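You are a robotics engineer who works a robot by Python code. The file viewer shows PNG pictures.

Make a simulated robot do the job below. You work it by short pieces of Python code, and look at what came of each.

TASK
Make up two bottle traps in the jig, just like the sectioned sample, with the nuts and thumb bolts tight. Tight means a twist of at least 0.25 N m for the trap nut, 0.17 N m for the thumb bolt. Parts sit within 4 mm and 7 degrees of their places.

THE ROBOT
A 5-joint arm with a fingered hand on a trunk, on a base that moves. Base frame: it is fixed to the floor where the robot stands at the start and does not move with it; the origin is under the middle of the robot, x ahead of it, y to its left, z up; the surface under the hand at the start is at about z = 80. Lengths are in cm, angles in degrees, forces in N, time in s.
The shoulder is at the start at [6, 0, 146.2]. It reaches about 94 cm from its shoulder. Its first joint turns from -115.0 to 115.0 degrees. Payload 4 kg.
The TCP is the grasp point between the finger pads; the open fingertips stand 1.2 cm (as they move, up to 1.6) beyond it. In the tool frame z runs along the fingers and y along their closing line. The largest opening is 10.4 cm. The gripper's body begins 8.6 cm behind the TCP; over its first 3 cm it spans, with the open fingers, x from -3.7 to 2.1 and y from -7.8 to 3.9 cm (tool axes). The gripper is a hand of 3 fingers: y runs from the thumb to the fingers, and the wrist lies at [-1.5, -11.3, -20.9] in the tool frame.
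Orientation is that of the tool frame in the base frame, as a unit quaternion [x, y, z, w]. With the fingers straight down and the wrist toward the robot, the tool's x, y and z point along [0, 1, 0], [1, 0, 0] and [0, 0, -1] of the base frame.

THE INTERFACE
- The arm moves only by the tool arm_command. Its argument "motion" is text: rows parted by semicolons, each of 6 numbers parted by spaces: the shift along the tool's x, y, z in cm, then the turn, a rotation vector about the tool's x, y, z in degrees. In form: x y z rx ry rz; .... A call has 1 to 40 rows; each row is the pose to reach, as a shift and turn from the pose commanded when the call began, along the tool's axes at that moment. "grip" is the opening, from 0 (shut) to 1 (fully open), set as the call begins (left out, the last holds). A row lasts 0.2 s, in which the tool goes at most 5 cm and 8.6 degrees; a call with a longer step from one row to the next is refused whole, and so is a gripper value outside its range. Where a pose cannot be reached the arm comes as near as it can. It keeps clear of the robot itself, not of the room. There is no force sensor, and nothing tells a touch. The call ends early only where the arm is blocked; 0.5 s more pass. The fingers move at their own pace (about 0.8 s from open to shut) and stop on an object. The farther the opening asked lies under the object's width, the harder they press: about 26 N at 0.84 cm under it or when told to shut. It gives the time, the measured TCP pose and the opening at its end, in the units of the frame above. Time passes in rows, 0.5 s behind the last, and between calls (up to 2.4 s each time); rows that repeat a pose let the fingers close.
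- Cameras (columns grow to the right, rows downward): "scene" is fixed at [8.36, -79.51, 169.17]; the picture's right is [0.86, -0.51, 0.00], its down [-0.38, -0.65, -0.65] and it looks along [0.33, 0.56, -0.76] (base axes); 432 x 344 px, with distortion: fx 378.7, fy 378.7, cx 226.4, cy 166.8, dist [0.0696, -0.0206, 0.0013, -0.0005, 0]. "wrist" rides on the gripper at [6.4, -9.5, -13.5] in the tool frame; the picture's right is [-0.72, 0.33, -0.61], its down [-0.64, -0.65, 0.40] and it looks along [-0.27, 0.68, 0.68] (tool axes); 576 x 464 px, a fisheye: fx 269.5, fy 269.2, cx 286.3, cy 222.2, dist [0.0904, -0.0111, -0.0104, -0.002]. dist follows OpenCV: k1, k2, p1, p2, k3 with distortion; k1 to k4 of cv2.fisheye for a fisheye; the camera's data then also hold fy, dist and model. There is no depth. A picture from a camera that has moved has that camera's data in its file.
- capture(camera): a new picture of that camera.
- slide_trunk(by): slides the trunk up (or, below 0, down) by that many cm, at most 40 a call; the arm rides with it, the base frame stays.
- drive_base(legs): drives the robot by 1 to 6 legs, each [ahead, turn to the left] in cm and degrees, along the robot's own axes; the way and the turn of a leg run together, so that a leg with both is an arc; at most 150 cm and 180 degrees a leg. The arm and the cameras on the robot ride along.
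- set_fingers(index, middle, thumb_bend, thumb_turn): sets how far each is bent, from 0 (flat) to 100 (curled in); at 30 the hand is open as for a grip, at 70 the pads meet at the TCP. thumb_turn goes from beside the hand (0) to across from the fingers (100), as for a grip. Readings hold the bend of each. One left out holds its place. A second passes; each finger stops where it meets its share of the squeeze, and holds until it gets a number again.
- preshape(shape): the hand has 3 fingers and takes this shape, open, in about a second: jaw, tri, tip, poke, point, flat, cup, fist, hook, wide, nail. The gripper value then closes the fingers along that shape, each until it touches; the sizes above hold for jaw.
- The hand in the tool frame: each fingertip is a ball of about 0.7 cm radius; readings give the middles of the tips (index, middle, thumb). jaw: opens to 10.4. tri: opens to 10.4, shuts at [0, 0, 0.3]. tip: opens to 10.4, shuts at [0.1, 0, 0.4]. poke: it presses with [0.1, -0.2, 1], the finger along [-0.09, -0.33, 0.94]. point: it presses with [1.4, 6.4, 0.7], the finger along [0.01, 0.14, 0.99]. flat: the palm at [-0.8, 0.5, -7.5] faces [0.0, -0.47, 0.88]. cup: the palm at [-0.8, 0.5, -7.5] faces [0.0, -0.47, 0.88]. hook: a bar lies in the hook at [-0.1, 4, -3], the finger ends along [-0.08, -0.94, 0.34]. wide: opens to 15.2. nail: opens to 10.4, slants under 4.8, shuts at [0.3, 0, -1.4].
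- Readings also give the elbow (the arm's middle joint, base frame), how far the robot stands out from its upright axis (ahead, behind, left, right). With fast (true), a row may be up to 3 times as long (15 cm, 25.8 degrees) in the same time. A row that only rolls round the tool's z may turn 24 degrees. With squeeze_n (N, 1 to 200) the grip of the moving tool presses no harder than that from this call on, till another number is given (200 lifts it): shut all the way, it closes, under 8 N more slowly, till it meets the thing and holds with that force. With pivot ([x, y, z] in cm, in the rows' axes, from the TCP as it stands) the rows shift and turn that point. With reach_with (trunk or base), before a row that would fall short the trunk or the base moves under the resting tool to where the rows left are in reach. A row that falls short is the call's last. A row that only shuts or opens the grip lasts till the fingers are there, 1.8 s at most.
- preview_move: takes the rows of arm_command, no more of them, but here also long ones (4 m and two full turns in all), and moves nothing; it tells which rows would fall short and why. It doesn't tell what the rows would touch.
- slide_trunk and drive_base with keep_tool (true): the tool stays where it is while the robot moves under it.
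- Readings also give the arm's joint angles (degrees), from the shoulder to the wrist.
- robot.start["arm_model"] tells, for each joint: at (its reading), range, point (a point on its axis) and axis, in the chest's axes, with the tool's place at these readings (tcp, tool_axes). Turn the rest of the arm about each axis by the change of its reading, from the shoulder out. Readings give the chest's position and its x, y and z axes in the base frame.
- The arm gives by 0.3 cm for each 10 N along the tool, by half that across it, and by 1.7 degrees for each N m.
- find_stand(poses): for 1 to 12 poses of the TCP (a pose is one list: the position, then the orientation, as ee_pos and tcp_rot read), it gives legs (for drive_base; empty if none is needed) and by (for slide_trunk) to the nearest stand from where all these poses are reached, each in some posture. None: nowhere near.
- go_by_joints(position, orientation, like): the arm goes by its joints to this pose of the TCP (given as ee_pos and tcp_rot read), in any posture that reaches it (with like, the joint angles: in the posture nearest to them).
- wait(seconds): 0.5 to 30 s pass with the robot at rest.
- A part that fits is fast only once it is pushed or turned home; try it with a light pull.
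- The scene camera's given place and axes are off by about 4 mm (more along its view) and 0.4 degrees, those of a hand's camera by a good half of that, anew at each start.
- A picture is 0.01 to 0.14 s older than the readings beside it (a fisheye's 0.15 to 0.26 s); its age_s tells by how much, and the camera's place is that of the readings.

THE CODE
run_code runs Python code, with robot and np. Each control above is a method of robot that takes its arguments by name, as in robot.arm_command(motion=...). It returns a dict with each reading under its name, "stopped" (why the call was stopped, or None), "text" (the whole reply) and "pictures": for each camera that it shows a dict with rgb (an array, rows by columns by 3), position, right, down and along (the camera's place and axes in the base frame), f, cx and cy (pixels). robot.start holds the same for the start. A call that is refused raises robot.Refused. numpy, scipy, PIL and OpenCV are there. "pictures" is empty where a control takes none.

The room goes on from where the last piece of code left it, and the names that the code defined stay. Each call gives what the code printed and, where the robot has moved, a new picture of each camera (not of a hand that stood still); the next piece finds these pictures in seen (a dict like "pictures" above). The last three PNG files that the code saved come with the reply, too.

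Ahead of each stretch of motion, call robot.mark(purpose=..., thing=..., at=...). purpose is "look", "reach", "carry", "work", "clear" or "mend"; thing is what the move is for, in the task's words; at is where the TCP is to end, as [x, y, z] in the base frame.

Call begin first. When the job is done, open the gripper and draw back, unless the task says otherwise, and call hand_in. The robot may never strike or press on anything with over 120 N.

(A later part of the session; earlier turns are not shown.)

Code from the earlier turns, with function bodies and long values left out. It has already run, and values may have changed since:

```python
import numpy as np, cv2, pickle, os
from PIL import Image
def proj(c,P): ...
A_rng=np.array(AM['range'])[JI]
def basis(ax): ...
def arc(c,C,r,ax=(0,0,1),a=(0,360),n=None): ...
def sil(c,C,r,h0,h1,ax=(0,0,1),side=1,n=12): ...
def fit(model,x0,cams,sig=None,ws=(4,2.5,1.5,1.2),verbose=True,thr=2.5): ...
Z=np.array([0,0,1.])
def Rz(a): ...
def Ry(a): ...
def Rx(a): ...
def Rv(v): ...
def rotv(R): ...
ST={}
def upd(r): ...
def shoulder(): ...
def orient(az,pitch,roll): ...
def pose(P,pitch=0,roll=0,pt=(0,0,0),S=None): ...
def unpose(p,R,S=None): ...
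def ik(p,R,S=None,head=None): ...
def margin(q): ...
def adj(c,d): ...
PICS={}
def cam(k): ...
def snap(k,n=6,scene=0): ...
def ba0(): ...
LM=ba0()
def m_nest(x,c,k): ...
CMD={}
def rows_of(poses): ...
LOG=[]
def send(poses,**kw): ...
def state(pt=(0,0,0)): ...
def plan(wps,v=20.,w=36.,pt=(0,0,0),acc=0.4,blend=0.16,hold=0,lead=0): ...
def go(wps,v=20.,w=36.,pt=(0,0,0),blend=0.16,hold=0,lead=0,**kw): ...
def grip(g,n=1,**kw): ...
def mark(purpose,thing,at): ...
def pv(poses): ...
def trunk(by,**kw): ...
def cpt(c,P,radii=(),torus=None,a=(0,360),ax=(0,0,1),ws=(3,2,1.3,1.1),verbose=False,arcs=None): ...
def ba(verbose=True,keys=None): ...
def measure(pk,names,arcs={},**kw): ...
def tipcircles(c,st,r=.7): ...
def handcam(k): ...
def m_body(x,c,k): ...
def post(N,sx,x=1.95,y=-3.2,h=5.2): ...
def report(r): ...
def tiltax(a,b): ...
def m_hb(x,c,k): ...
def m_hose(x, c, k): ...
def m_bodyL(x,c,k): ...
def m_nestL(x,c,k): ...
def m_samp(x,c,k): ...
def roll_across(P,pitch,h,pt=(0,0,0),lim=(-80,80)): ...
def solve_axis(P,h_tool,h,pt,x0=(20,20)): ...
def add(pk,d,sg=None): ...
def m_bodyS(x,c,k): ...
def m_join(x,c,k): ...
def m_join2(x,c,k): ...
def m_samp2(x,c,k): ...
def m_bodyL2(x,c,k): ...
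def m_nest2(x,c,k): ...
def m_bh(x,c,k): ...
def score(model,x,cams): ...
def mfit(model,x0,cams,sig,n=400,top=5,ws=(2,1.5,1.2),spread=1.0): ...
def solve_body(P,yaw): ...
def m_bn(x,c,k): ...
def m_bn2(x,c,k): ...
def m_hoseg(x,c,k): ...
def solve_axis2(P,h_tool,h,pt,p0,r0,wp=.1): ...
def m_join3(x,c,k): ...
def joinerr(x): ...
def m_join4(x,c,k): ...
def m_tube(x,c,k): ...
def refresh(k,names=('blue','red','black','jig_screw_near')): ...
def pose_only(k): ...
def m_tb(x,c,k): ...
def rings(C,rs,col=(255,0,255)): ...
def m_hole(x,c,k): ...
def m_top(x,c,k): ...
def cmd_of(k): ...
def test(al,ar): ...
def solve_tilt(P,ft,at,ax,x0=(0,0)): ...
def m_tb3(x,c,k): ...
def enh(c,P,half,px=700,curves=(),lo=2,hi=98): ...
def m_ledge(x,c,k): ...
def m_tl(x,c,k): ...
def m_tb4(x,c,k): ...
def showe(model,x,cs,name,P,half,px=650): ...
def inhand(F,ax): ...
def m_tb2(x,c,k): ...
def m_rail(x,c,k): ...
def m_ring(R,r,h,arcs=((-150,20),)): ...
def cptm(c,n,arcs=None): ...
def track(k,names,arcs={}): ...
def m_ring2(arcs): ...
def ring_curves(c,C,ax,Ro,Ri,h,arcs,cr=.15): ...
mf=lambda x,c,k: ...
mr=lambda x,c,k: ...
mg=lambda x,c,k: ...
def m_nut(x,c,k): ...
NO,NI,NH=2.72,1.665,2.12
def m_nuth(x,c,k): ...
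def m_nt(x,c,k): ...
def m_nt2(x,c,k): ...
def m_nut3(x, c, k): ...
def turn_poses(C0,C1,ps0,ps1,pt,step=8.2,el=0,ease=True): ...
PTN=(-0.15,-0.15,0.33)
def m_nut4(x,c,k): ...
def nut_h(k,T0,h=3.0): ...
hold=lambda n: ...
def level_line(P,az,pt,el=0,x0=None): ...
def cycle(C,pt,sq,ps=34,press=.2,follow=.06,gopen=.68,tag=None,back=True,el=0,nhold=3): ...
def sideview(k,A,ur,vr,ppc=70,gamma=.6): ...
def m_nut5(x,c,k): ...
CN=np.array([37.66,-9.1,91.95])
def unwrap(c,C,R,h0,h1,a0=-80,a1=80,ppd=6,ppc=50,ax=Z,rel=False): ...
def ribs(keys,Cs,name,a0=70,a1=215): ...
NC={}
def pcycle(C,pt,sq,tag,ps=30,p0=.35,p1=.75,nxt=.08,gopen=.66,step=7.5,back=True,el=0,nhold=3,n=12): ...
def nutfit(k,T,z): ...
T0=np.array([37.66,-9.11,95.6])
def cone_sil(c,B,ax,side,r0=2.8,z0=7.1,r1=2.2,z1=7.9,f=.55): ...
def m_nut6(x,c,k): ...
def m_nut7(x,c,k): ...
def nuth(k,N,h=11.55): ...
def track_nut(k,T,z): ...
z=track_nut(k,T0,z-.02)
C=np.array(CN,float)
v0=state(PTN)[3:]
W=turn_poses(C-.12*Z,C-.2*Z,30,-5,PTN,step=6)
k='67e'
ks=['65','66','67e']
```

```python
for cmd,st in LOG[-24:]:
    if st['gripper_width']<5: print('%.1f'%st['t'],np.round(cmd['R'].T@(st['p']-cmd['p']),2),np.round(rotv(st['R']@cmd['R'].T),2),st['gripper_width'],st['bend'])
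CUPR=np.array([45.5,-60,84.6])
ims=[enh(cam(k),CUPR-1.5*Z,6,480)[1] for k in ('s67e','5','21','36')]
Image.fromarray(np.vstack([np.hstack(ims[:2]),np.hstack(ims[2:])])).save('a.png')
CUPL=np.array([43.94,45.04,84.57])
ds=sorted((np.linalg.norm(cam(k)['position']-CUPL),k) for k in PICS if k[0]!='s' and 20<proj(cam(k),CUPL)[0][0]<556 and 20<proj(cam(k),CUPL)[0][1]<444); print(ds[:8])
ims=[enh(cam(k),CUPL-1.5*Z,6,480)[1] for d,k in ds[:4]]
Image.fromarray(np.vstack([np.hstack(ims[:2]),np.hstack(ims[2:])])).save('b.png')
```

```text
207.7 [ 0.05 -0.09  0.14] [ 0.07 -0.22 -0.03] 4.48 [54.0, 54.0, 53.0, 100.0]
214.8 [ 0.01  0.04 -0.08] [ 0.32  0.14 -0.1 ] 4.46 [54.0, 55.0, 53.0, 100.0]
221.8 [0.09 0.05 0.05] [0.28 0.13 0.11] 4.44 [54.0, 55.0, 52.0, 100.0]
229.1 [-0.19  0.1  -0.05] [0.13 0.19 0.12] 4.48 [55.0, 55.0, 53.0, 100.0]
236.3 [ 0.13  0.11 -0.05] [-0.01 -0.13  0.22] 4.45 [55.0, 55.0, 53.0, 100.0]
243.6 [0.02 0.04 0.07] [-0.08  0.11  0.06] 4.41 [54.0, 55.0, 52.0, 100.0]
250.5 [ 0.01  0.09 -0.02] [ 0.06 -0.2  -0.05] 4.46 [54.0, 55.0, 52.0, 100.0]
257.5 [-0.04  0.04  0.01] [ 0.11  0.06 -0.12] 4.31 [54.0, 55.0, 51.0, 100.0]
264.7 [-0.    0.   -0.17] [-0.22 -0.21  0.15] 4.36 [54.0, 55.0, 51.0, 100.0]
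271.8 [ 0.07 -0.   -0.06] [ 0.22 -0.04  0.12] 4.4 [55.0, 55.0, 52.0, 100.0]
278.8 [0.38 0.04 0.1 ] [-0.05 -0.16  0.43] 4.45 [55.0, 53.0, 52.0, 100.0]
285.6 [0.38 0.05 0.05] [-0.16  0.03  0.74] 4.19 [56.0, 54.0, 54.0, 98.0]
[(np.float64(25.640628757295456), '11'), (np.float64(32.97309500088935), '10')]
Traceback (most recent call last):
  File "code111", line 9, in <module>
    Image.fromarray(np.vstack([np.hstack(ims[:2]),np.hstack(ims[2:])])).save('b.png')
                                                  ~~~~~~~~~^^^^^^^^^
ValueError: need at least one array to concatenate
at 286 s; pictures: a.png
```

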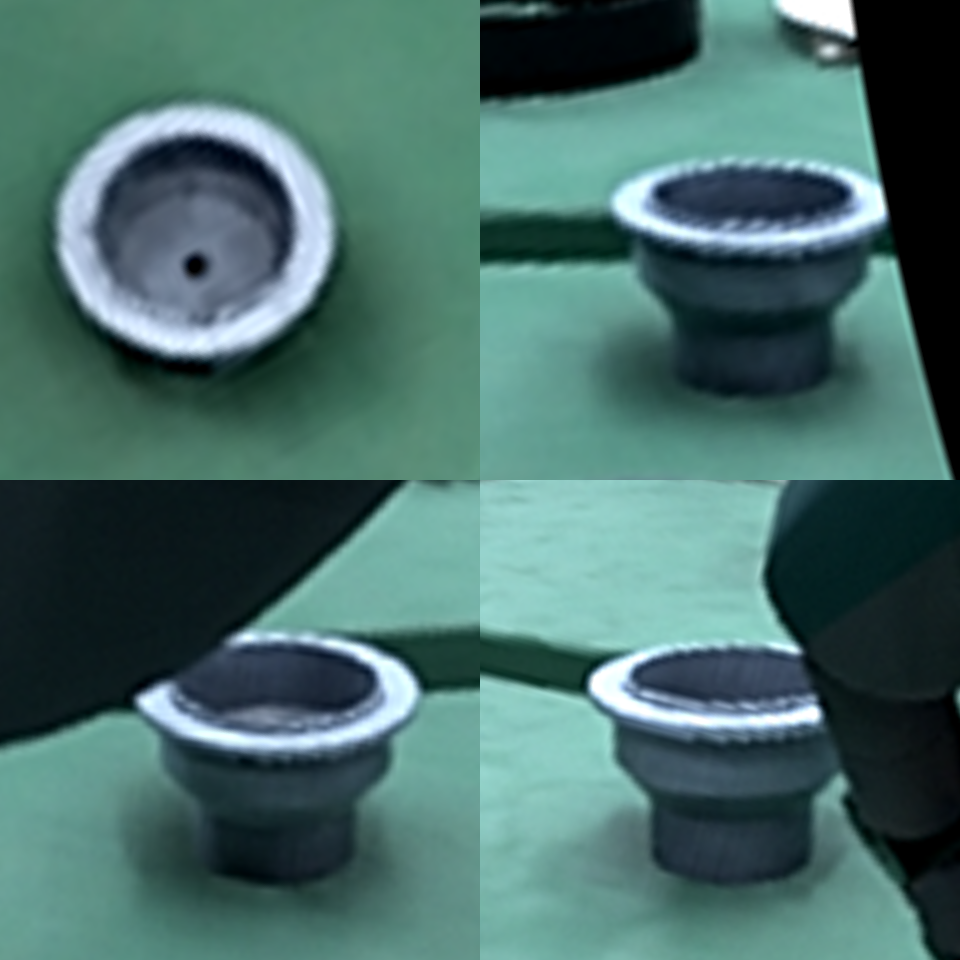

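```python
def m_cup0(x,c,k):
    T=np.array(x[:3]); Rf,Ri,Rs,H=x[3:7]
    if c['model']=='radial': return [arc(c,T,Rf,a=(60,300)),arc(c,T+.15*Z,Ri,a=(100,260))]
    o=[arc(c,T-H*Z,Rs,a=(-70,70)),sil(c,T,Rs,-H+.2,-H+1.5,side=-1,n=6),sil(c,T,Rs,-H+.2,-H+1.5,side=1,n=6)]
    if k==1: o+=[arc(c,T,Rf,a=(150,330))]
    if k==2: o+=[arc(c,T,Rf,a=(-30,170))]
    if k==3: o+=[arc(c,T,Rf,a=(180,350))]
    return o
cs=[cam(k) for k in ('s67e','5','21','36')]
x=mfit(m_cup0,[45.3,-59.0,84.55,3.5,2.45,2.05,4.45],cs,sig=[.8,.8,.2,.08,.08,.05,.1],n=600)
ims=[enh(c,x[:3]-1.5*Z,5,480,curves=m_cup0(x,c,k))[1] for k,c in enumerate(cs)]
Image.fromarray(np.vstack([np.hstack(ims[:2]),np.hstack(ims[2:])])).save('a.png')
ims=[enh(cam(k),CUPL-1.5*Z,5,700)[1] for k in ('11','10')]
Image.fromarray(np.hstack(ims)).save('b.png')
```

```text
fit [44.724, -59.155, 84.33, 3.419, 2.493, 2.021, 4.355] sd [0.02, 0.02, 0.02, 0.02, 0.03, 0.02, 0.03] med px [[0.07, 0.06], [0.04, 0.43, 0.06, 0.35], [0.4, 1.05, 0.08, 0.13], [0.65, 0.67, 0.35, 0.72]]
at 286 s; pictures: a.png, b.png
```

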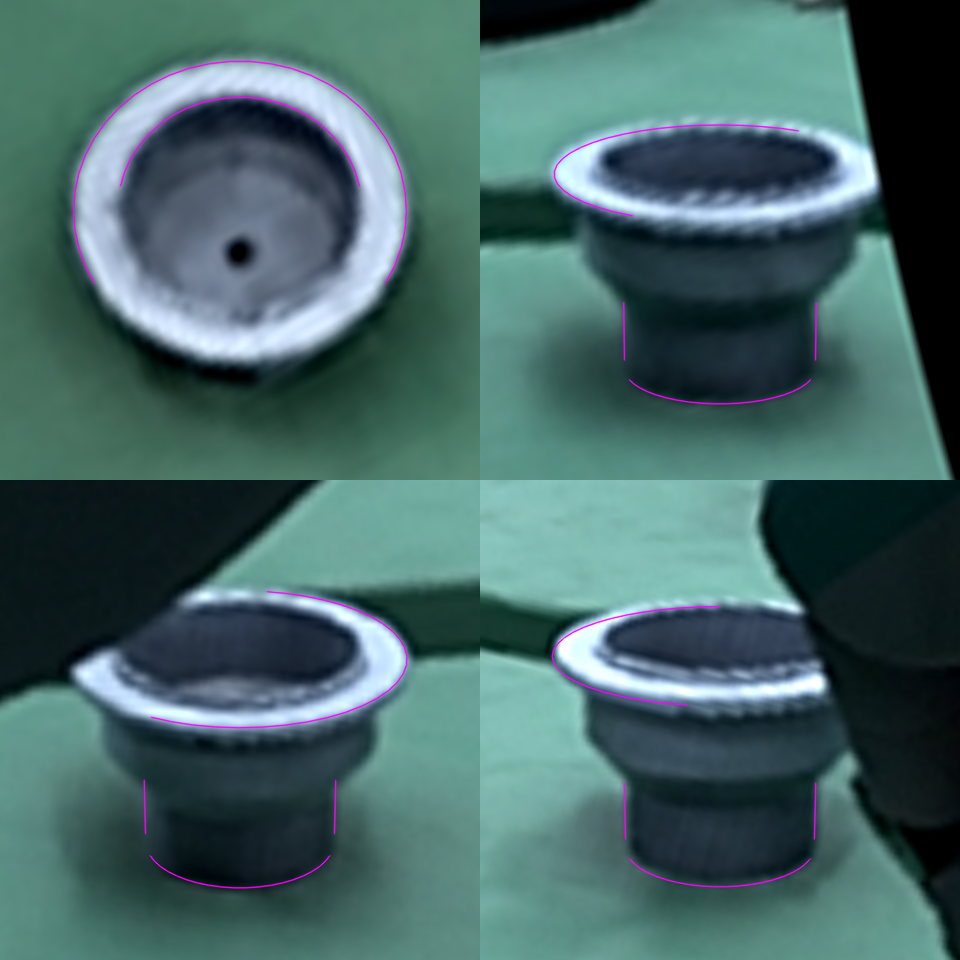

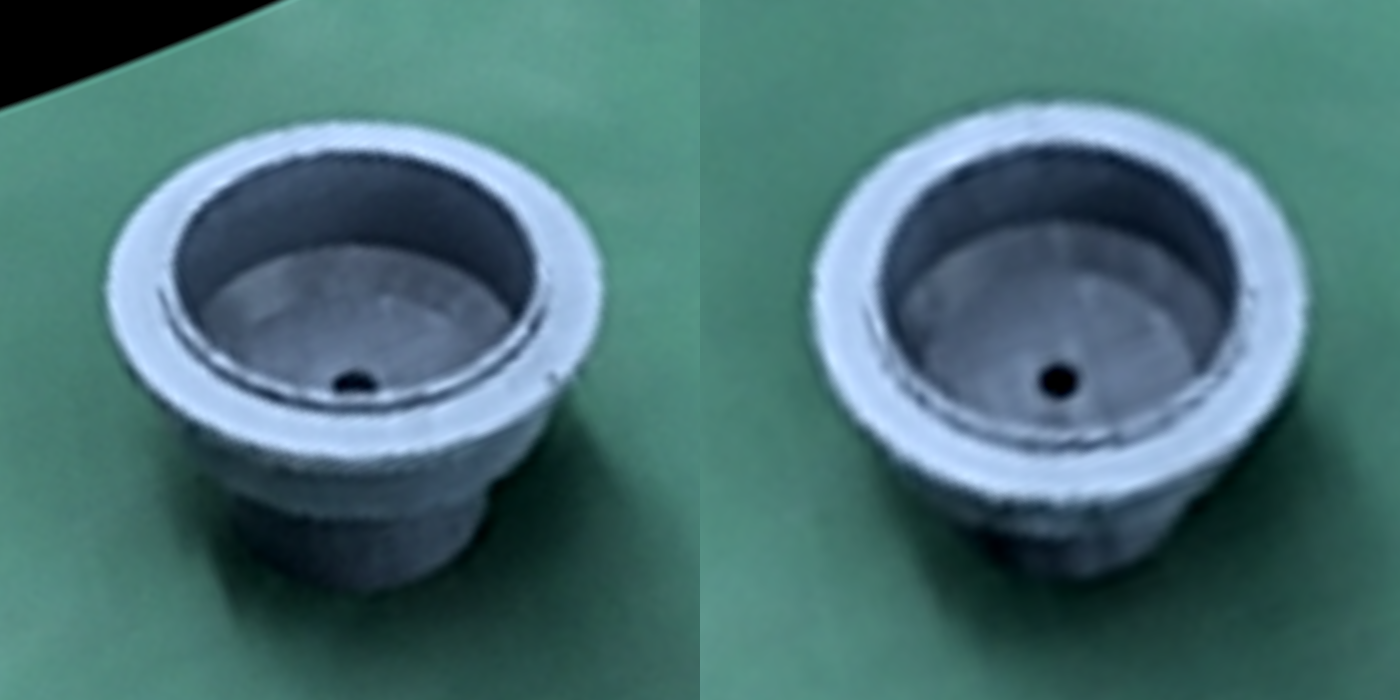

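```python
def m_cupd(x,c,k):
    T=np.array(x[:3])+([x[9],x[10],0] if k==1 else np.zeros(3)); Rf,Ri,hl,Rs,H,dh=x[3:9]
    return [arc(c,T,Rf,a=(70,290)),arc(c,T,Rf,a=(-50,50)),arc(c,T+hl*Z,Ri,a=(90,270)),arc(c,T,2.7,a=(-50,50)),arc(c,T-dh*Z,.3,n=14)]+([arc(c,T-H*Z,Rs,a=(-60,60))] if k==0 else [])
cs=[cam('11'),cam('10')]
x=fit(m_cupd,[44.0,45.0,84.45,3.47,2.52,.25,2.05,4.35,2.2,0,0],cs,sig=[.3,.3,.1,.1,.1,.1,.05,.1,.2,.1,.1])
showe(m_cupd,x,cs,'a.png',x[:3]-1.5*Z,5)
print(A_rng)
for h in (146.2,143,141,140,139,138,137,135):
    S=np.array([6,0,h]); o=[]
    for P,pr in [((44.72,-59.15,83.3),(0,0)),((65,-33.7,81.8),(0,0)),((55.6,-50,83.8),(0,0)),((55.83,44.07,83.8),(0,0)),((63.5,13.5,81.8),(0,0)),((37.65,-9.1,100),(0,0)),((37.65,-9.1,102),(0,0)),((37.65,-9.1,104),(0,0)),((37.65,-9.1,100),(-5,33)),((37.65,-9.1,100),(-5,-33))]:
        q=ik(*pose(P,*pr,S=S),S=S); o.append('%6.1f'%margin(q))
    print(h,' '.join(o),np.round(ik(*pose((37.65,-9.1,102),0,0,S=S),S=S)))
```

```text
fit [44.052, 45.104, 84.424, 3.409, 2.49, 0.207, 2.064, 4.385, 2.218, 0.022, -0.09] sd [0.04, 0.06, 0.07, 0.01, 0.02, 0.03, 0.04, 0.06, 0.03, 0.02, 0.03] med px [[0.05, 0.08, 0.07, 0.2, 0.22, 0.18], [0.07, 0.09, 0.05, 0.12, 0.26]]
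[[-112.  112.]
 [ -18.  155.]
 [   2.  147.]
 [-115.  115.]
 [-172.  172.]]
146.2  -99.0  -99.0  -99.0   27.6   51.9   11.5    8.7    6.0   11.1   10.9 [ 19.  65. 138. -61.   0.]
143  -99.0   21.9  -99.0   42.1   58.3    7.1    4.5    2.1    6.3    6.4 [ 19.  59. 142. -58.   0.]
141   11.1   34.1   23.9   48.3   62.1    4.5    2.1   -0.1    3.5    3.7 [ 19.  55. 145. -56.   0.]
140   24.4   38.2   29.8   50.9   63.9    3.3    1.0   -1.1    2.1    2.4 [ 19.  52. 146. -55.   0.]
139   30.1   41.7   34.3   53.4   65.7    2.1   -0.1   -2.1    0.8    1.1 [ 19.  50. 147. -54.   0.]
138   34.4   44.8   37.9   55.6   67.4    1.0   -1.1   -3.1   -0.5   -0.1 [ 19.  48. 148. -53.   0.]
137   38.0   47.6   41.1   57.8   69.1   -0.1   -2.1   -3.9   -1.7   -1.3 [ 19.  45. 149. -51.   0.]
135   43.9   52.5   46.4   61.7   65.8   -2.1   -3.9   -5.5   -4.1   -3.5 [ 19.  40. 151. -48.   0.]
at 286 s; pictures: a.png
```

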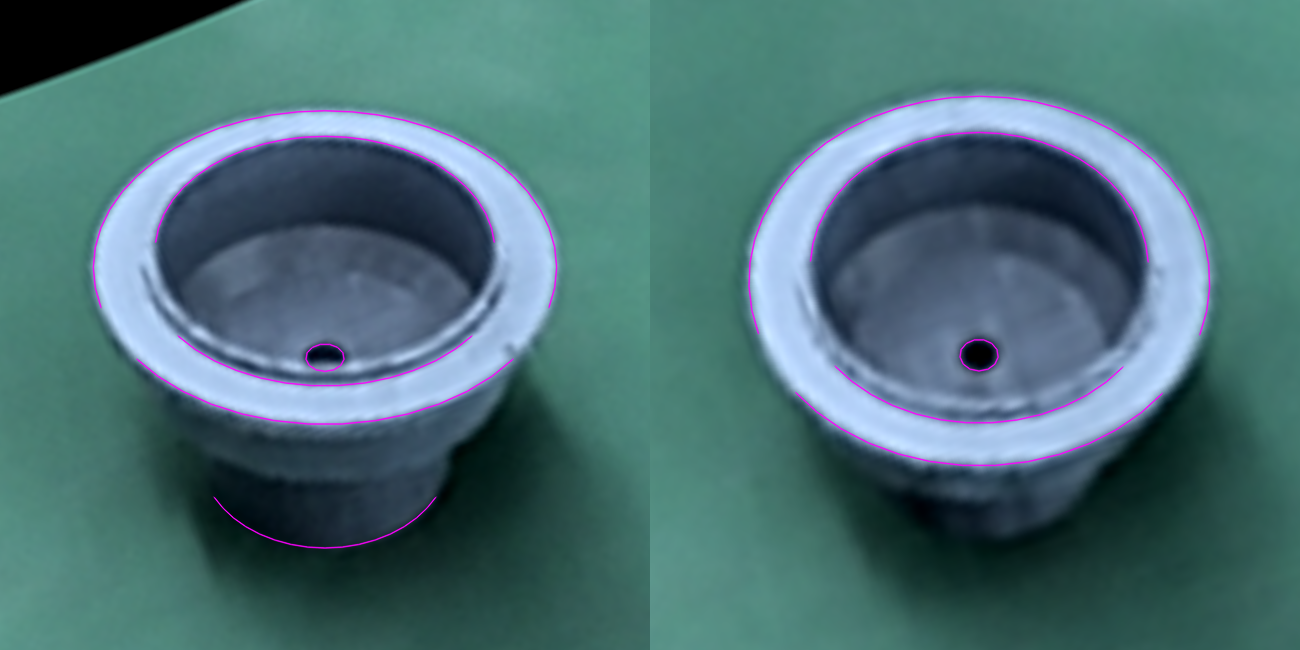

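```python
CUP=dict(Rf=3.41,Ri=2.49,hl=.21,Rs=2.06,H=4.38,dh=2.22)
CUPR=np.array([44.72,-59.15,84.38]); PTC=(-0.2,-0.15,0.35)
mark('clear','trap nut',[37.66,-9.1,98.5])
v=state(PTC)
W=plan([((v[0],v[1],98.8),0,0),((41,-24,99.),0,0,24),((44.72,-59.15,94.6),0,0,24)],v=14,pt=PTC,lead=2)
print(len(W))
send(W[:6],grip=.85)
mark('reach','waste cup',CUPR-Z)
send(W[6:])
trunk(-6.2)
c=snap('68',10,scene=10)
```

```text
19
t 288.2 stop=None p [38.08 -9.67 97.29] off [ 0.1  -0.08 -0.06] rot [-0.02  0.08  0.05] w 8.76 bend [36.0, 36.0, 36.0, 98.0] tips [[0.62, 5.09, 0.39], [-1.09, 5.1, 0.39], [-0.06, -5.35, 0.26]]
t 291.3 stop=None p [ 44.92 -59.26  94.84] off [-0.05 -0.09 -0.11] rot [-0.06  0.22  0.25] w 8.76 bend [36.0, 36.0, 36.0, 98.0] tips [[0.62, 5.09, 0.39], [-1.09, 5.1, 0.39], [-0.06, -5.35, 0.26]]
t 292.7 stop=None p [ 44.91 -59.1   88.66] off [-0.06  0.07 -0.09] rot [-0.14  0.08  0.25] w 8.76 bend [36.0, 36.0, 36.0, 98.0] tips [[0.62, 5.09, 0.39], [-1.09, 5.1, 0.39], [-0.06, -5.35, 0.26]]
at 293 s; pictures: scene, wrist
```

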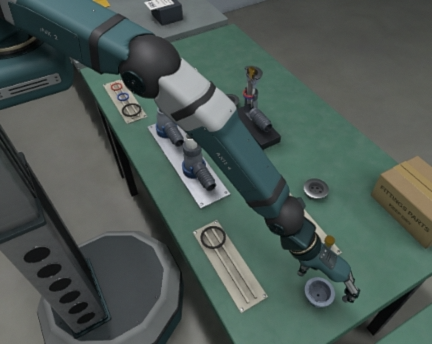

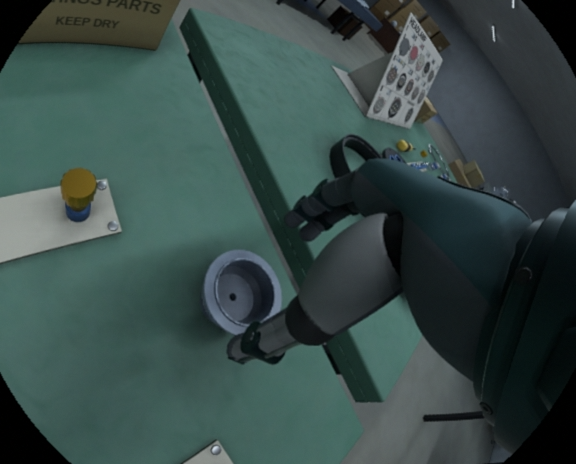

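```python
def m_cup1(x,c,k):
    T=np.array(x[:3]); D=CUP
    if c['model']=='radial':
        T=T+[x[3],x[4],0]; return [arc(c,T,D['Rf'],a=(60,300)),arc(c,T+D['hl']*Z,D['Ri'],a=(100,260)),arc(c,T-D['dh']*Z,.3,n=12)]
    return [arc(c,T,D['Rf'],a=(-220,10)),arc(c,T+D['hl']*Z,D['Ri'],a=(90,270)),arc(c,T-D['dh']*Z,.3,n=14)]
cs=[cam('68'),cam('s68')]
x=fit(m_cup1,np.r_[CUPR,0,0],cs,sig=[.4,.4,.1,.15,.15])
showe(m_cup1,x,cs,'a.png',x[:3]-1*Z,5)
print(ST['p']-CMD['p'])
Image.fromarray(np.hstack([enh(c,LM['bolt_top']-1.5*Z,4,600)[1] for c in (cam('68'),cam('s67e'))])).save('b.png')
```

```text
fit [44.771, -59.313, 84.469, -0.105, 0.122] sd [0.01, 0.03, 0.04, 0.03, 0.05] med px [[0.08, 0.07, 0.11], [0.09, 0.08, 0.23]]
[-0.06  0.07 -0.09]
at 293 s; pictures: a.png, b.png
```

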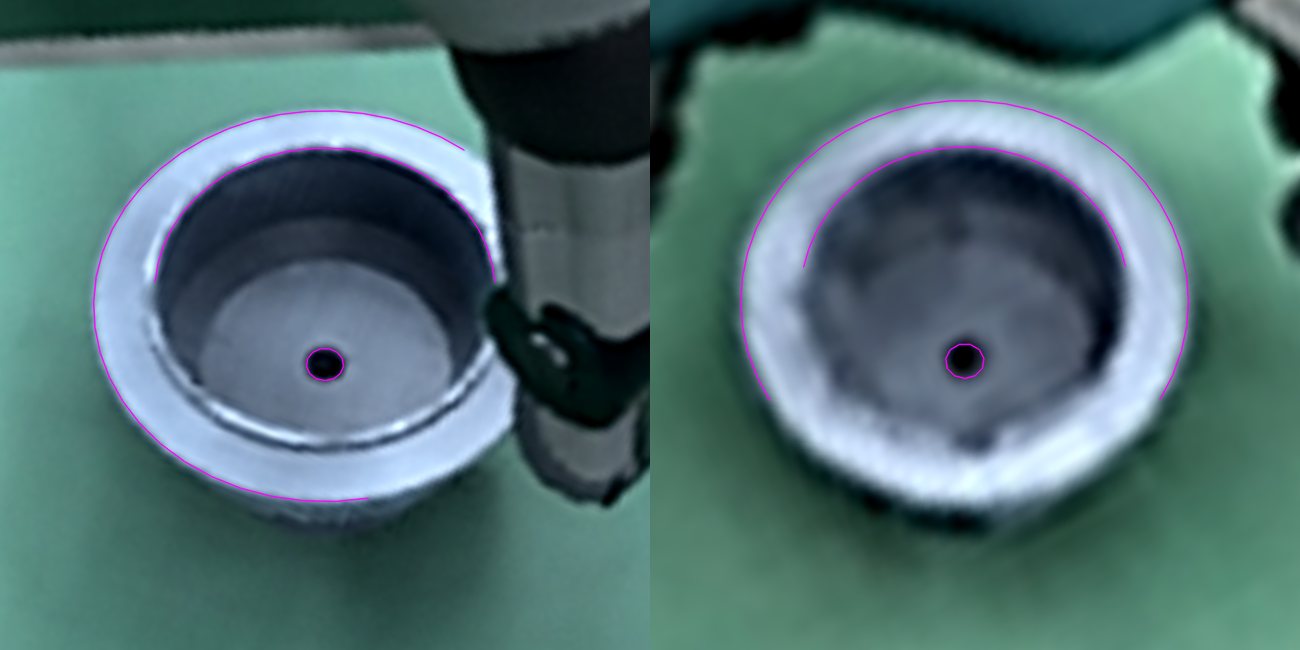

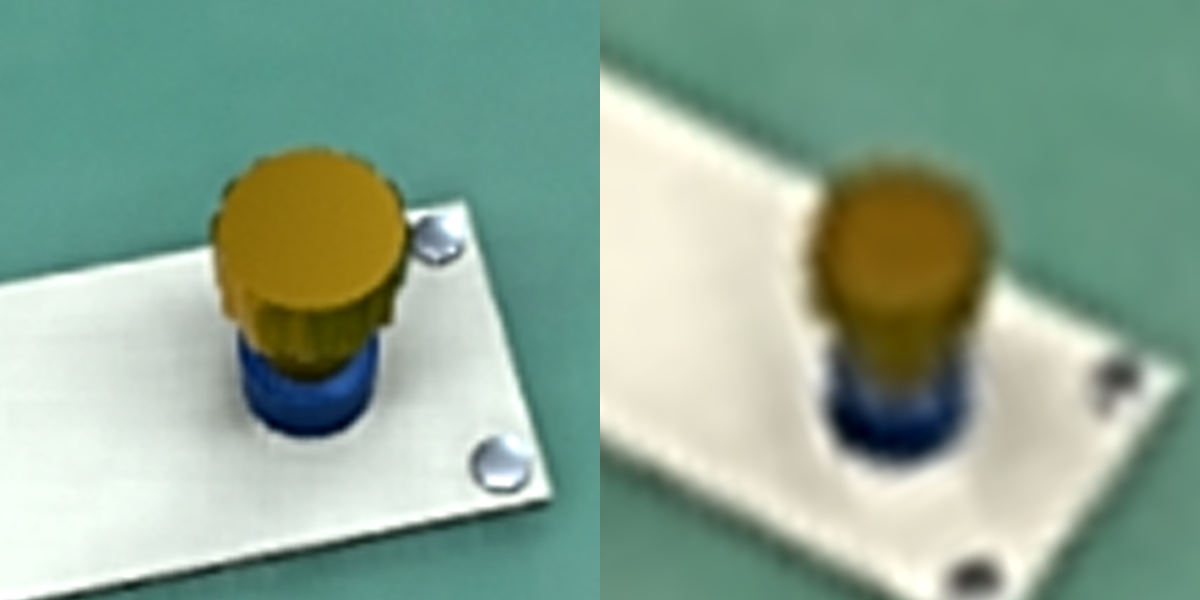

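```python
CUPR=x[:3].copy(); G=CUPR+[.03,-.03,-.98]
mark('reach','waste cup',G)
go([(G+1.5*Z,0,0),(G,0,0,6)],v=12,pt=PTC,grip=.8)
grip(0,n=3,squeeze_n=16)
c=snap('69',10,scene=10)
def m_cuph(x,c,k):
    T=np.array(x[:3]); ax=tiltax(x[3],x[4]); D=CUP
    return [arc(c,T,D['Rf'],ax,(-170,10)),arc(c,T+D['hl']*ax,D['Ri'],ax,(170,270)),arc(c,T,2.7,ax,(-60,10)),arc(c,T-D['H']*ax,D['Rs'],ax,(-60,10))]
cs=[cam('69')]
x=fit(m_cuph,np.r_[CUPR,0,0],cs,sig=[.3,.3,.3,3,3])
Image.fromarray(np.hstack([enh(cs[0],x[:3]-Z,5,700,curves=m_cuph(x,cs[0],0))[1],enh(cam('s69'),x[:3]-Z,6,700)[1]])).save('a.png')
```

```text
t 294.3 stop=None p [ 45.15 -59.38  83.85] off [ 0.1  -0.02  0.01] rot [-0.06  0.22  0.33] w 8.57 bend [38.0, 38.0, 37.0, 98.0] tips [[0.64, 4.87, 0.29], [-1.08, 4.89, 0.38], [0.12, -5.05, 0.31]]
t 296.6 stop=None p [ 45.14 -59.35  83.81] off [ 0.09  0.01 -0.03] rot [-0.06  0.22  0.33] w 5.09 bend [54.0, 54.0, 47.0, 99.0] tips [[0.65, 2.77, 0.32], [-1.15, 2.78, 0.36], [0.12, -3.7, 0.3]]
fit [44.799, -59.135, 84.787, 0.429, -0.17] sd [0.03, 0.06, 0.09, 0.65, 0.33] med px [[0.35, 0.58, 0.23, 0.17]]
at 297 s; pictures: scene, wrist, a.png
```

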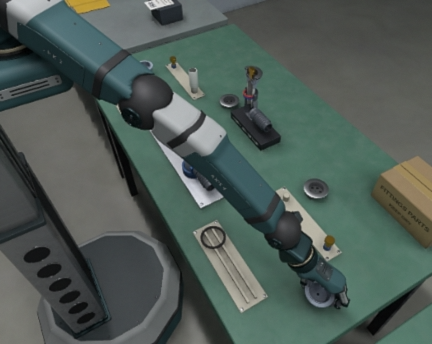

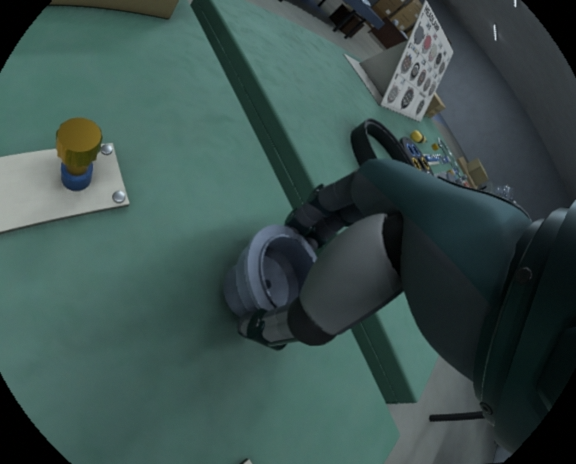

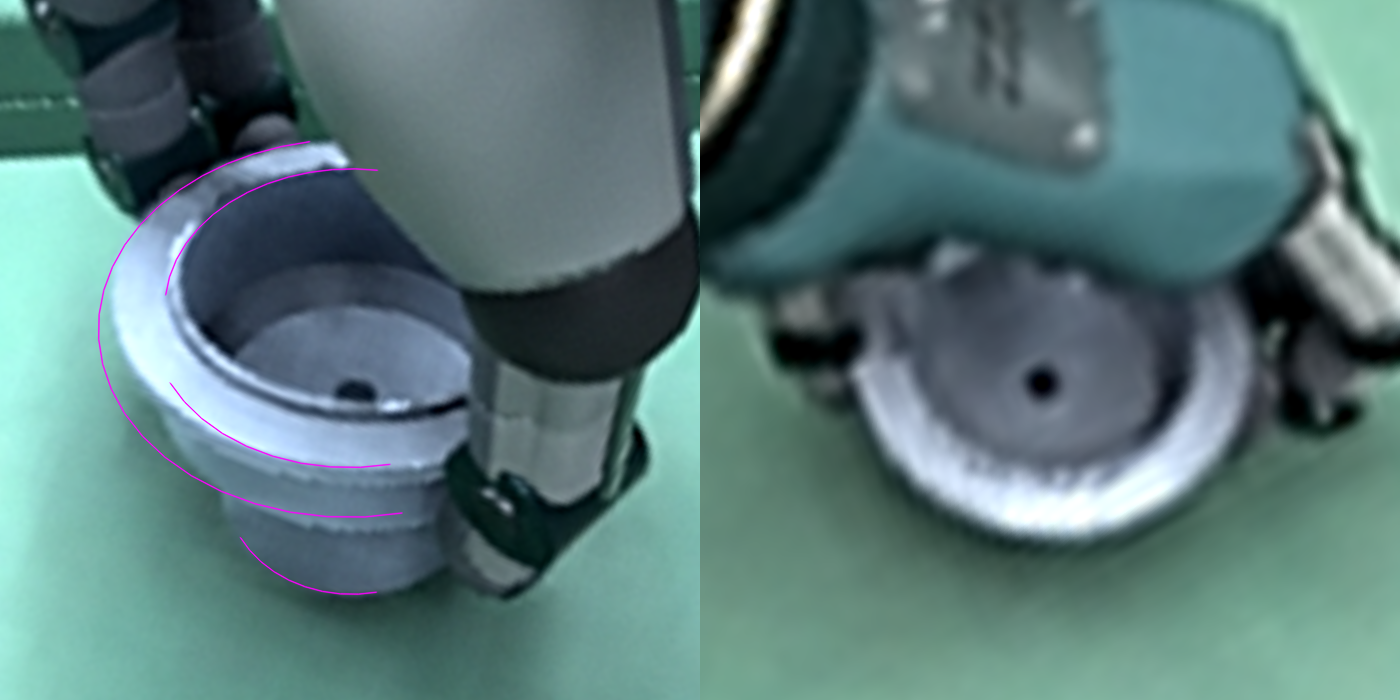

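```python
def m_cuph(x,c,k):
    T=np.array(x[:3]); ax=tiltax(x[3],x[4]); D=CUP
    if c['model']=='radial':
        T=T+[x[5],x[6],0]; return [arc(c,T-.1*ax,D['Rf'],ax,(-70,90)),arc(c,T+D['hl']*ax,D['Ri'],ax,(-70,100)),arc(c,T-D['dh']*ax,.3,ax,n=12)]
    return [arc(c,T,D['Rf'],ax,(-170,10)),arc(c,T+D['hl']*ax,D['Ri'],ax,(185,270)),arc(c,T,2.7,ax,(-60,20)),arc(c,T-D['H']*ax,D['Rs'],ax,(-60,20)),arc(c,T-D['dh']*ax,.3,ax,(100,260),n=8)]
cs=[cam('69'),cam('s69')]
x=mfit(m_cuph,np.r_[CUPR+[-.3,-.3,.2],-8,-8,-.1,.12],cs,sig=[.5,.5,.3,8,8,.05,.05],n=1500,top=8)
showe(m_cuph,x,cs,'a.png',x[:3]-Z,5,700)
ax=tiltax(x[3],x[4]); print(inhand(x[:3],ax), ST['R'].T@(x[:3]-ST['p']))
```

```text
fit [44.598, -59.452, 84.872, -2.624, -7.163, -0.088, 0.123] sd [0.01, 0.03, 0.04, 0.34, 0.22, 0.03, 0.04] med px [[0.14, 0.38, 0.19, 0.06, 0.05], [0.06, 0.15, 0.22]]
(array([-0.43, -0.17, -1.03]), array([-0.1 ,  0.08, -0.99])) [-0.52 -0.21 -1.06]
at 297 s; pictures: a.png
```

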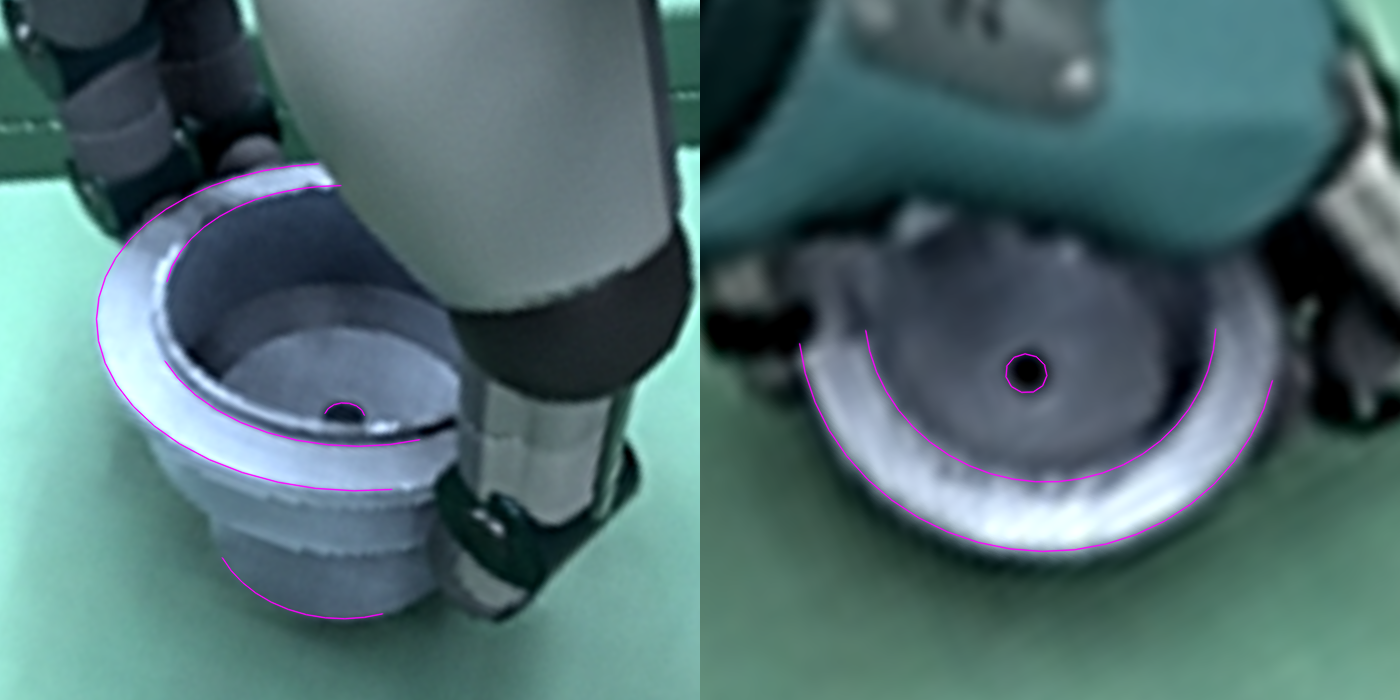

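```python
ft=ST['R'].T@(x[:3]-ST['p']); at=ST['R'].T@ax; fb=ft-CUP['H']*at
TR=np.array([37.63,-9.12,95.6])
H=TR+[0,0,.9]
mark('carry','waste cup',H+4*Z)
trunk(6.2)
v=solve_tilt(H,fb,at,Z); print(v, state(fb))
s=state(fb)
go([((44,-52,90),v[0]*.2,v[1]*.2),((39.5,-24,97.4),*v),(H+[0,-2,.8],*v,14),(H,*v,6)],v=22,pt=fb)
c=snap('70',12,scene=12)
def m_ct(x,c,k):
    C=np.array(x[:3]); ax=tiltax(x[3],x[4]); T=np.array(x[5:8]); D=CUP; F=C+D['H']*ax
    if c['model']=='radial':
        o=np.array([x[8],x[9],0]); return [arc(c,F+o-.1*ax,D['Rf'],ax,(-70,90)),arc(c,F+o+D['hl']*ax,D['Ri'],ax,(-70,100)),sil(c,T+o,1.62,-3.,-1.8,side=1,n=5),sil(c,T+o,1.62,-3.,-1.8,side=-1,n=5)]
    return [arc(c,F,D['Rf'],ax,(-170,10)),arc(c,F+D['hl']*ax,D['Ri'],ax,(185,270)),arc(c,F,2.7,ax,(-60,20)),arc(c,C,D['Rs'],ax,(-70,20)),arc(c,F-D['dh']*ax,.3,ax,(100,260),n=8),sil(c,T,1.6,-3.2,-1.,side=-1,n=8),arc(c,T-3.64*Z,NO-.1,a=(-90,40)),arc(c,T-3.64*Z,NI,a=(-70,50))]
cs=[cam('70'),cam('s70')]
x=np.r_[H,0,0,TR,0,0]
showe(m_ct,x,cs,'a.png',TR+Z,6,700)
```

```text
t 297.9 stop=None p [ 45.   -59.39  89.95] off [-0.05 -0.03 -0.09] rot [-0.06  0.22  0.33] w 5.01 bend [54.0, 54.0, 47.0, 99.0] tips [[0.55, 2.82, 0.45], [-1.15, 2.78, 0.36], [0.14, -3.94, 0.33]]
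[-4.98 -9.37] [ 44.72 -58.91  86.76   0.     0.04]
t 302.2 stop=None p [38.18 -8.76 99.7 ] off [ 0.2   0.02 -0.09] rot [-0.28 -0.06  0.08] w 4.94 bend [55.0, 54.0, 48.0, 100.0] tips [[0.55, 2.65, 0.42], [-1.01, 2.86, 0.39], [0.03, -3.75, 0.27]]
at 302 s; pictures: scene, wrist, a.png
```

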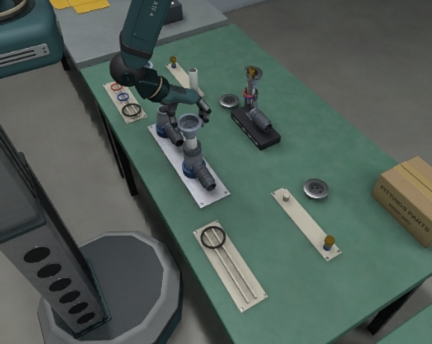

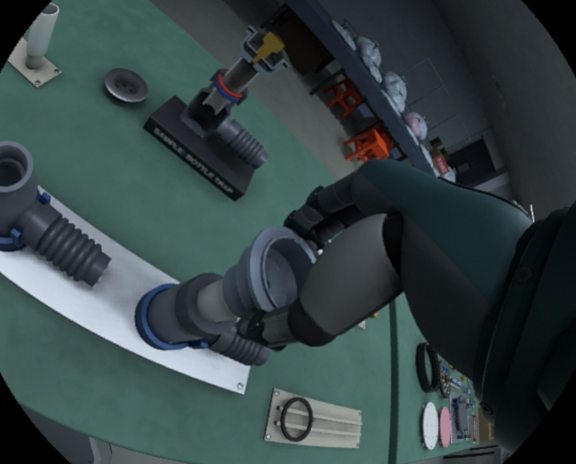

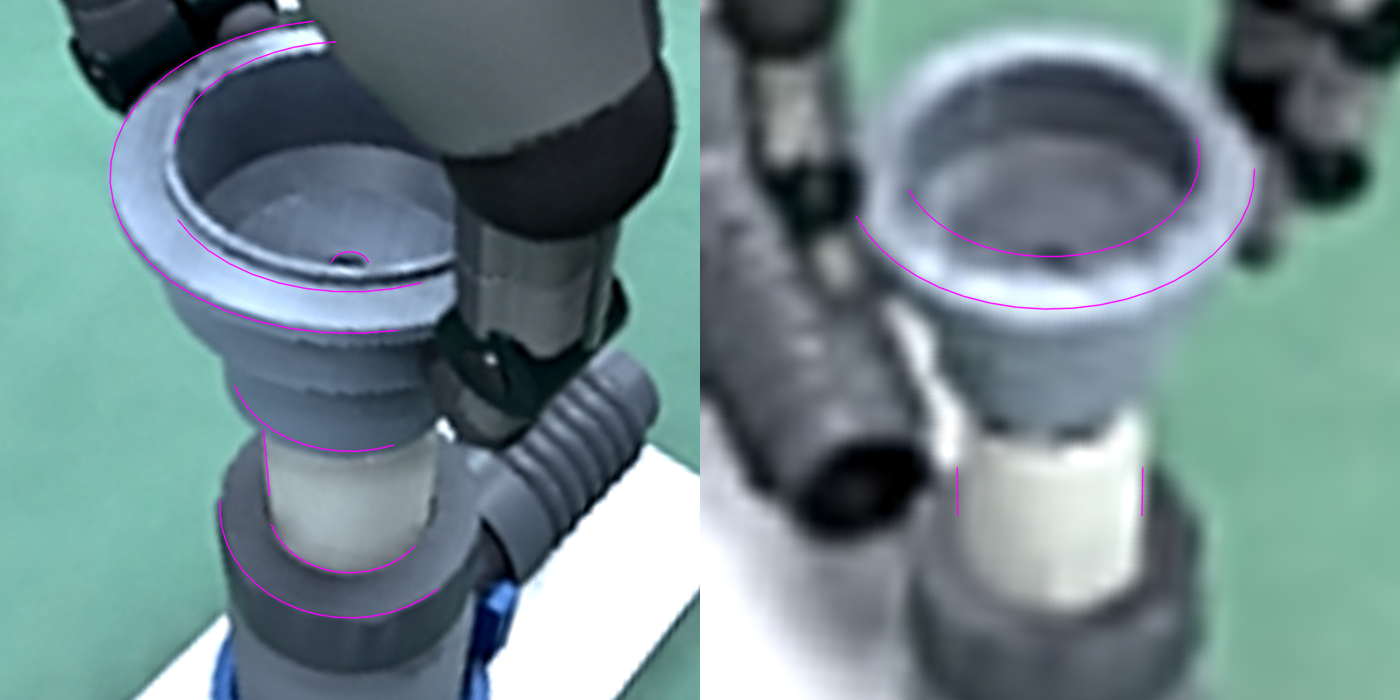

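```python
def m_ct(x,c,k):
    C=np.array(x[:3]); ax=tiltax(x[3],x[4]); T=np.array(x[5:8]); D=CUP; F=C+D['H']*ax
    if c['model']=='radial':
        o=np.array([x[8],x[9],0]); return [arc(c,F+o,D['Rf'],ax,(125,235)),arc(c,F+o,D['Rf'],ax,(-45,45)),arc(c,F+o+D['hl']*ax,D['Ri'],ax,(90,270)),sil(c,T+o,1.62,-3.2,-1.8,side=1,n=5),sil(c,T+o,1.62,-3.2,-1.8,side=-1,n=5),arc(c,T+o-3.64*Z,NI,a=(-70,70))]
    return [arc(c,F,D['Rf'],ax,(-170,20)),arc(c,F+D['hl']*ax,D['Ri'],ax,(185,270)),arc(c,F,2.7,ax,(-60,30)),arc(c,C,D['Rs'],ax,(-70,35)),arc(c,F-D['dh']*ax,.3,ax,(110,250),n=6),sil(c,T,1.6,-3.2,-1.2,side=-1,n=8),sil(c,T,1.6,-3.2,-1.5,side=1,n=8),arc(c,T-3.64*Z,NO-.1,a=(-90,50)),arc(c,T-3.64*Z,NI,a=(-70,70))]
x=fit(m_ct,np.r_[H+[.15,0,-.1],0,0,TR,0,0],cs,sig=[.3,.3,.3,3,3,.15,.15,.08,.15,.15],ws=(3,2,1.5,1.2))
showe(m_ct,x,cs,'a.png',TR+Z,6,700); print(x[:3]-x[5:8], ST['R'].T@(x[:3]-ST['p']),fb)
```

```text
fit [37.638, -8.932, 96.444, -0.012, -2.889, 37.619, -9.083, 95.638, 0.011, -0.093] sd [0.04, 0.02, 0.04, 0.29, 0.22, 0.02, 0.02, 0.05, 0.04, 0.06] med px [[0.19, 0.2, 0.15, 0.1, 0.62, 0.09, 0.67, 0.22, 0.12], [0.09, 0.09, 0.06, 0.05, 0.26, 0.19]]
[0.02 0.15 0.81] [ 0.11 -0.77  3.21] [-0.04 -0.56  3.28]
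at 302 s; pictures: a.png
```

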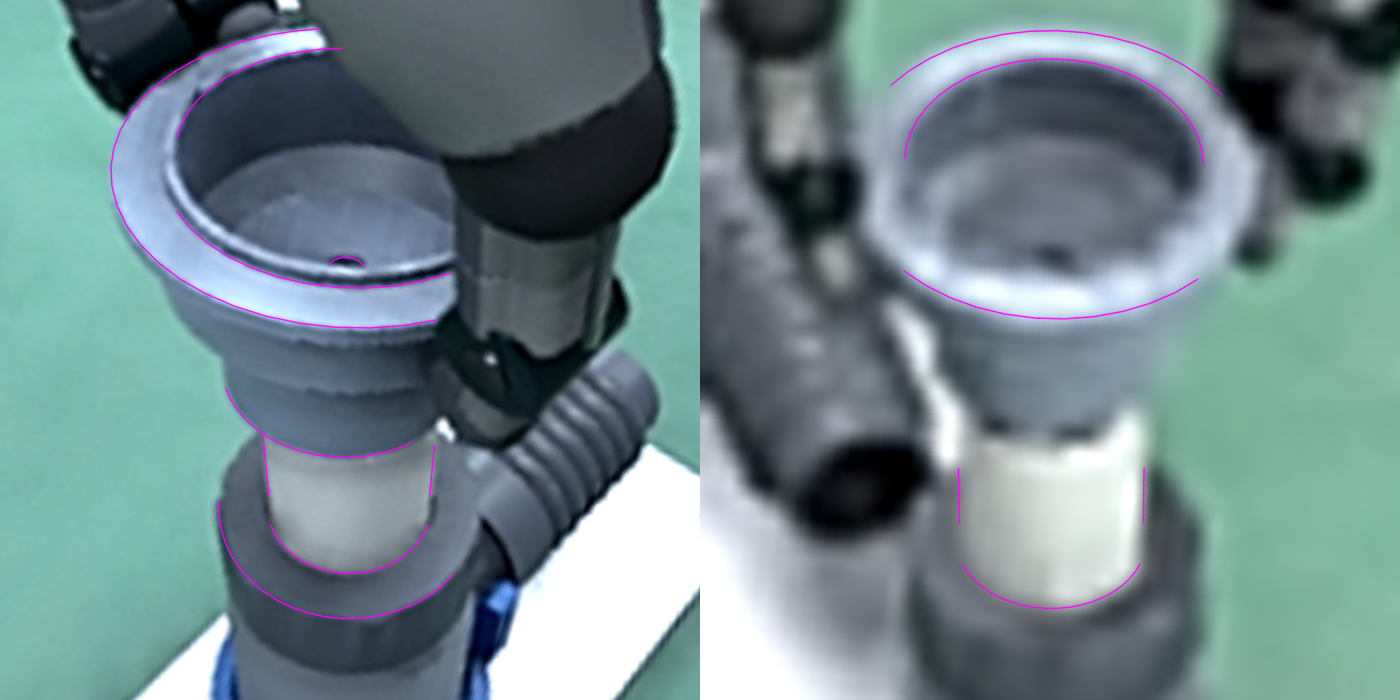

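```python
ax=tiltax(x[3],x[4]); fb,at=inhand(x[:3],ax); T=x[5:8].copy()
v=solve_tilt(T,fb,at,Z,v); print(v)
mark('carry','waste cup',T+2.6*Z)
go([(T+.35*Z,*v,4),(T-.6*Z,*v,3)],pt=fb,w=15)
c=snap('71',12,scene=12); cs=[cam('71'),cam('s71')]
def m_ct2(x,c,k):
    o=m_ct(x,c,k)
    if c['model']=='radial': return o[:3]+o[5:]
    T=np.array(x[5:8]); return o[:5]+o[7:]
x=fit(m_ct2,np.r_[T-.6*Z,0,0,T,0,-.09],cs,sig=[.3,.3,.4,3,3,.15,.15,.08,.15,.15],ws=(3,2,1.5,1.2))
showe(m_ct2,x,cs,'a.png',TR+Z,6,700); print(x[:3]-x[5:8], ST['R'].T@(x[:3]-ST['p']))
```

```text
[ -5.88 -13.44]
t 303.8 stop=None p [37.86 -8.65 98.26] off [-0.09  0.09 -0.11] rot [ 0.2  -0.11 -0.35] w 4.94 bend [55.0, 54.0, 48.0, 99.0] tips [[0.55, 2.65, 0.42], [-0.99, 2.67, 0.35], [0.11, -3.83, 0.26]]
fit [37.492, -8.934, 95.033, -0.008, -0.928, 37.63, -8.973, 95.635, -0.024, -0.183] sd [0.04, 0.03, 0.04, 0.3, 0.23, 0.03, 0.03, 0.05, 0.05, 0.06] med px [[0.19, 0.19, 0.18, 0.1, 0.43, 0.28, 0.22], [0.09, 0.12, 0.11, 0.16]]
[-0.14  0.04 -0.6 ] [ 0.18 -0.62  3.2 ]
at 304 s; pictures: scene, wrist, a.png
```

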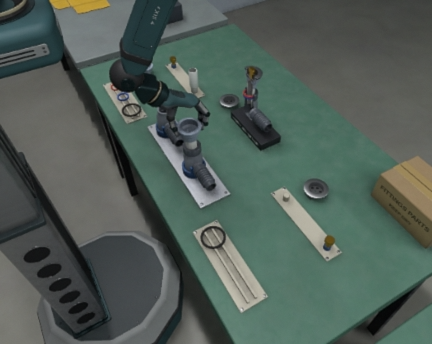

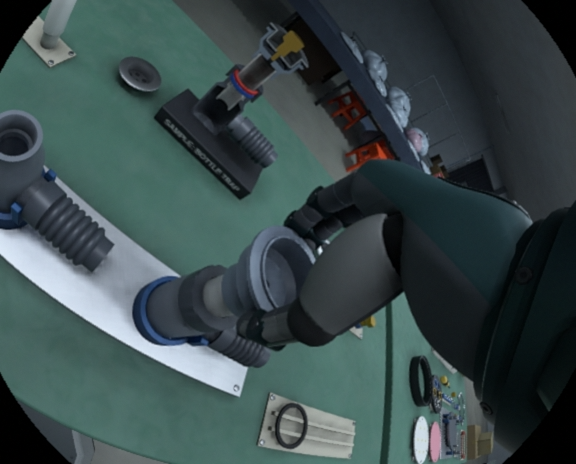

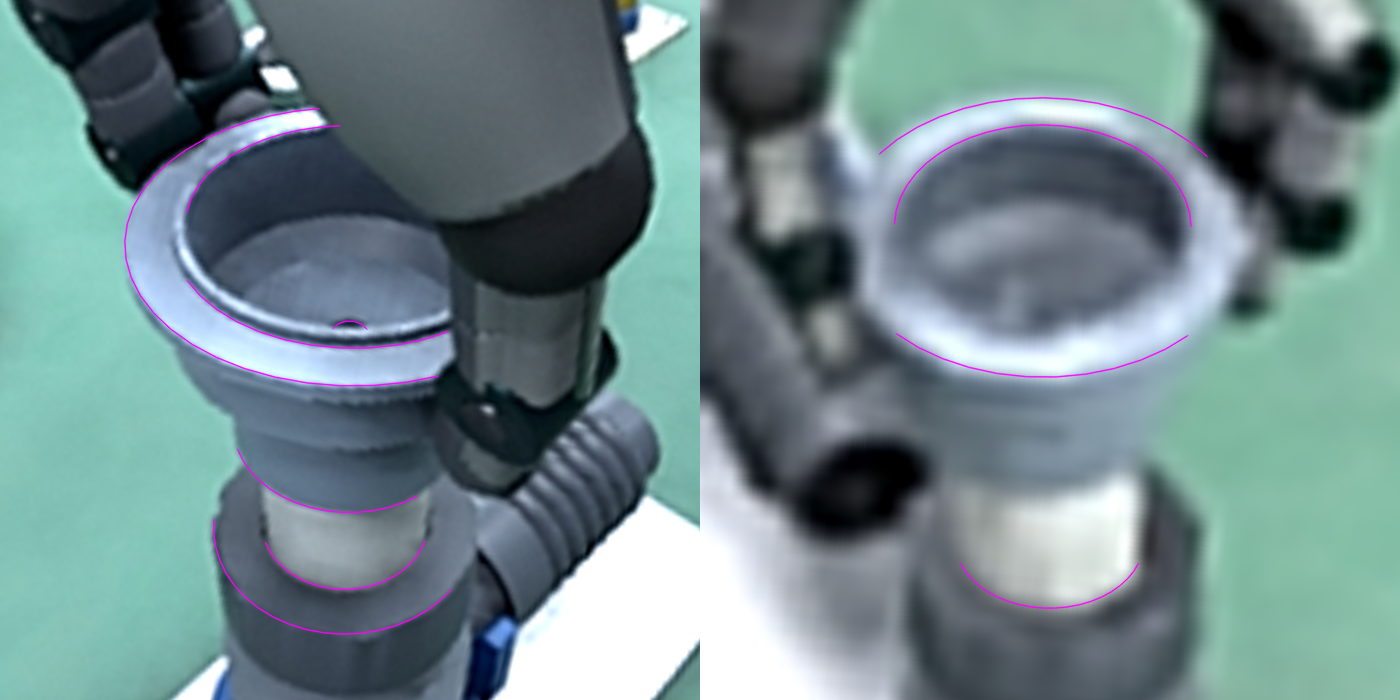

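```python
mark('work','waste cup',T+1.4*Z)
go([(T+[.05,0,-2.0],*v,2.)],pt=fb,w=15,lead=1,hold=1,grip=0,squeeze_n=22)
c=snap('72',12,scene=12); cs=[cam('72'),cam('s72')]
x=fit(m_ct2,np.r_[T-1.4*Z,0,0,T,0,-.09],cs,sig=[.3,.3,.5,3,3,.15,.15,.08,.15,.15],ws=(4,3,2,1.5,1.2))
showe(m_ct2,x,cs,'a.png',TR+Z,6,700); print(x[:3]-x[5:8], ST['R'].T@(x[:3]-ST['p']))
```

```text
t 305.7 stop=None p [38.05 -8.79 97.35] off [ 0.05 -0.05  0.38] rot [ 0.04 -0.25 -0.3 ] w 4.72 bend [56.0, 55.0, 51.0, 99.0] tips [[0.53, 2.59, 0.32], [-1.1, 2.68, 0.35], [0.11, -3.83, 0.26]]
fit [37.58, -9.138, 94.233, 0.199, -0.493, 37.633, -9.145, 95.668, 0.0, -0.079] sd [0.05, 0.03, 0.04, 0.32, 0.26, 0.03, 0.03, 0.05, 0.04, 0.06] med px [[0.26, 0.2, 0.17, 0.17, 0.78, 0.38, 0.15], [0.14, 0.04, 0.11, 0.11]]
[-0.05  0.01 -1.43] [ 0.09 -0.72  3.09]
at 306 s; pictures: scene, wrist, a.png
```

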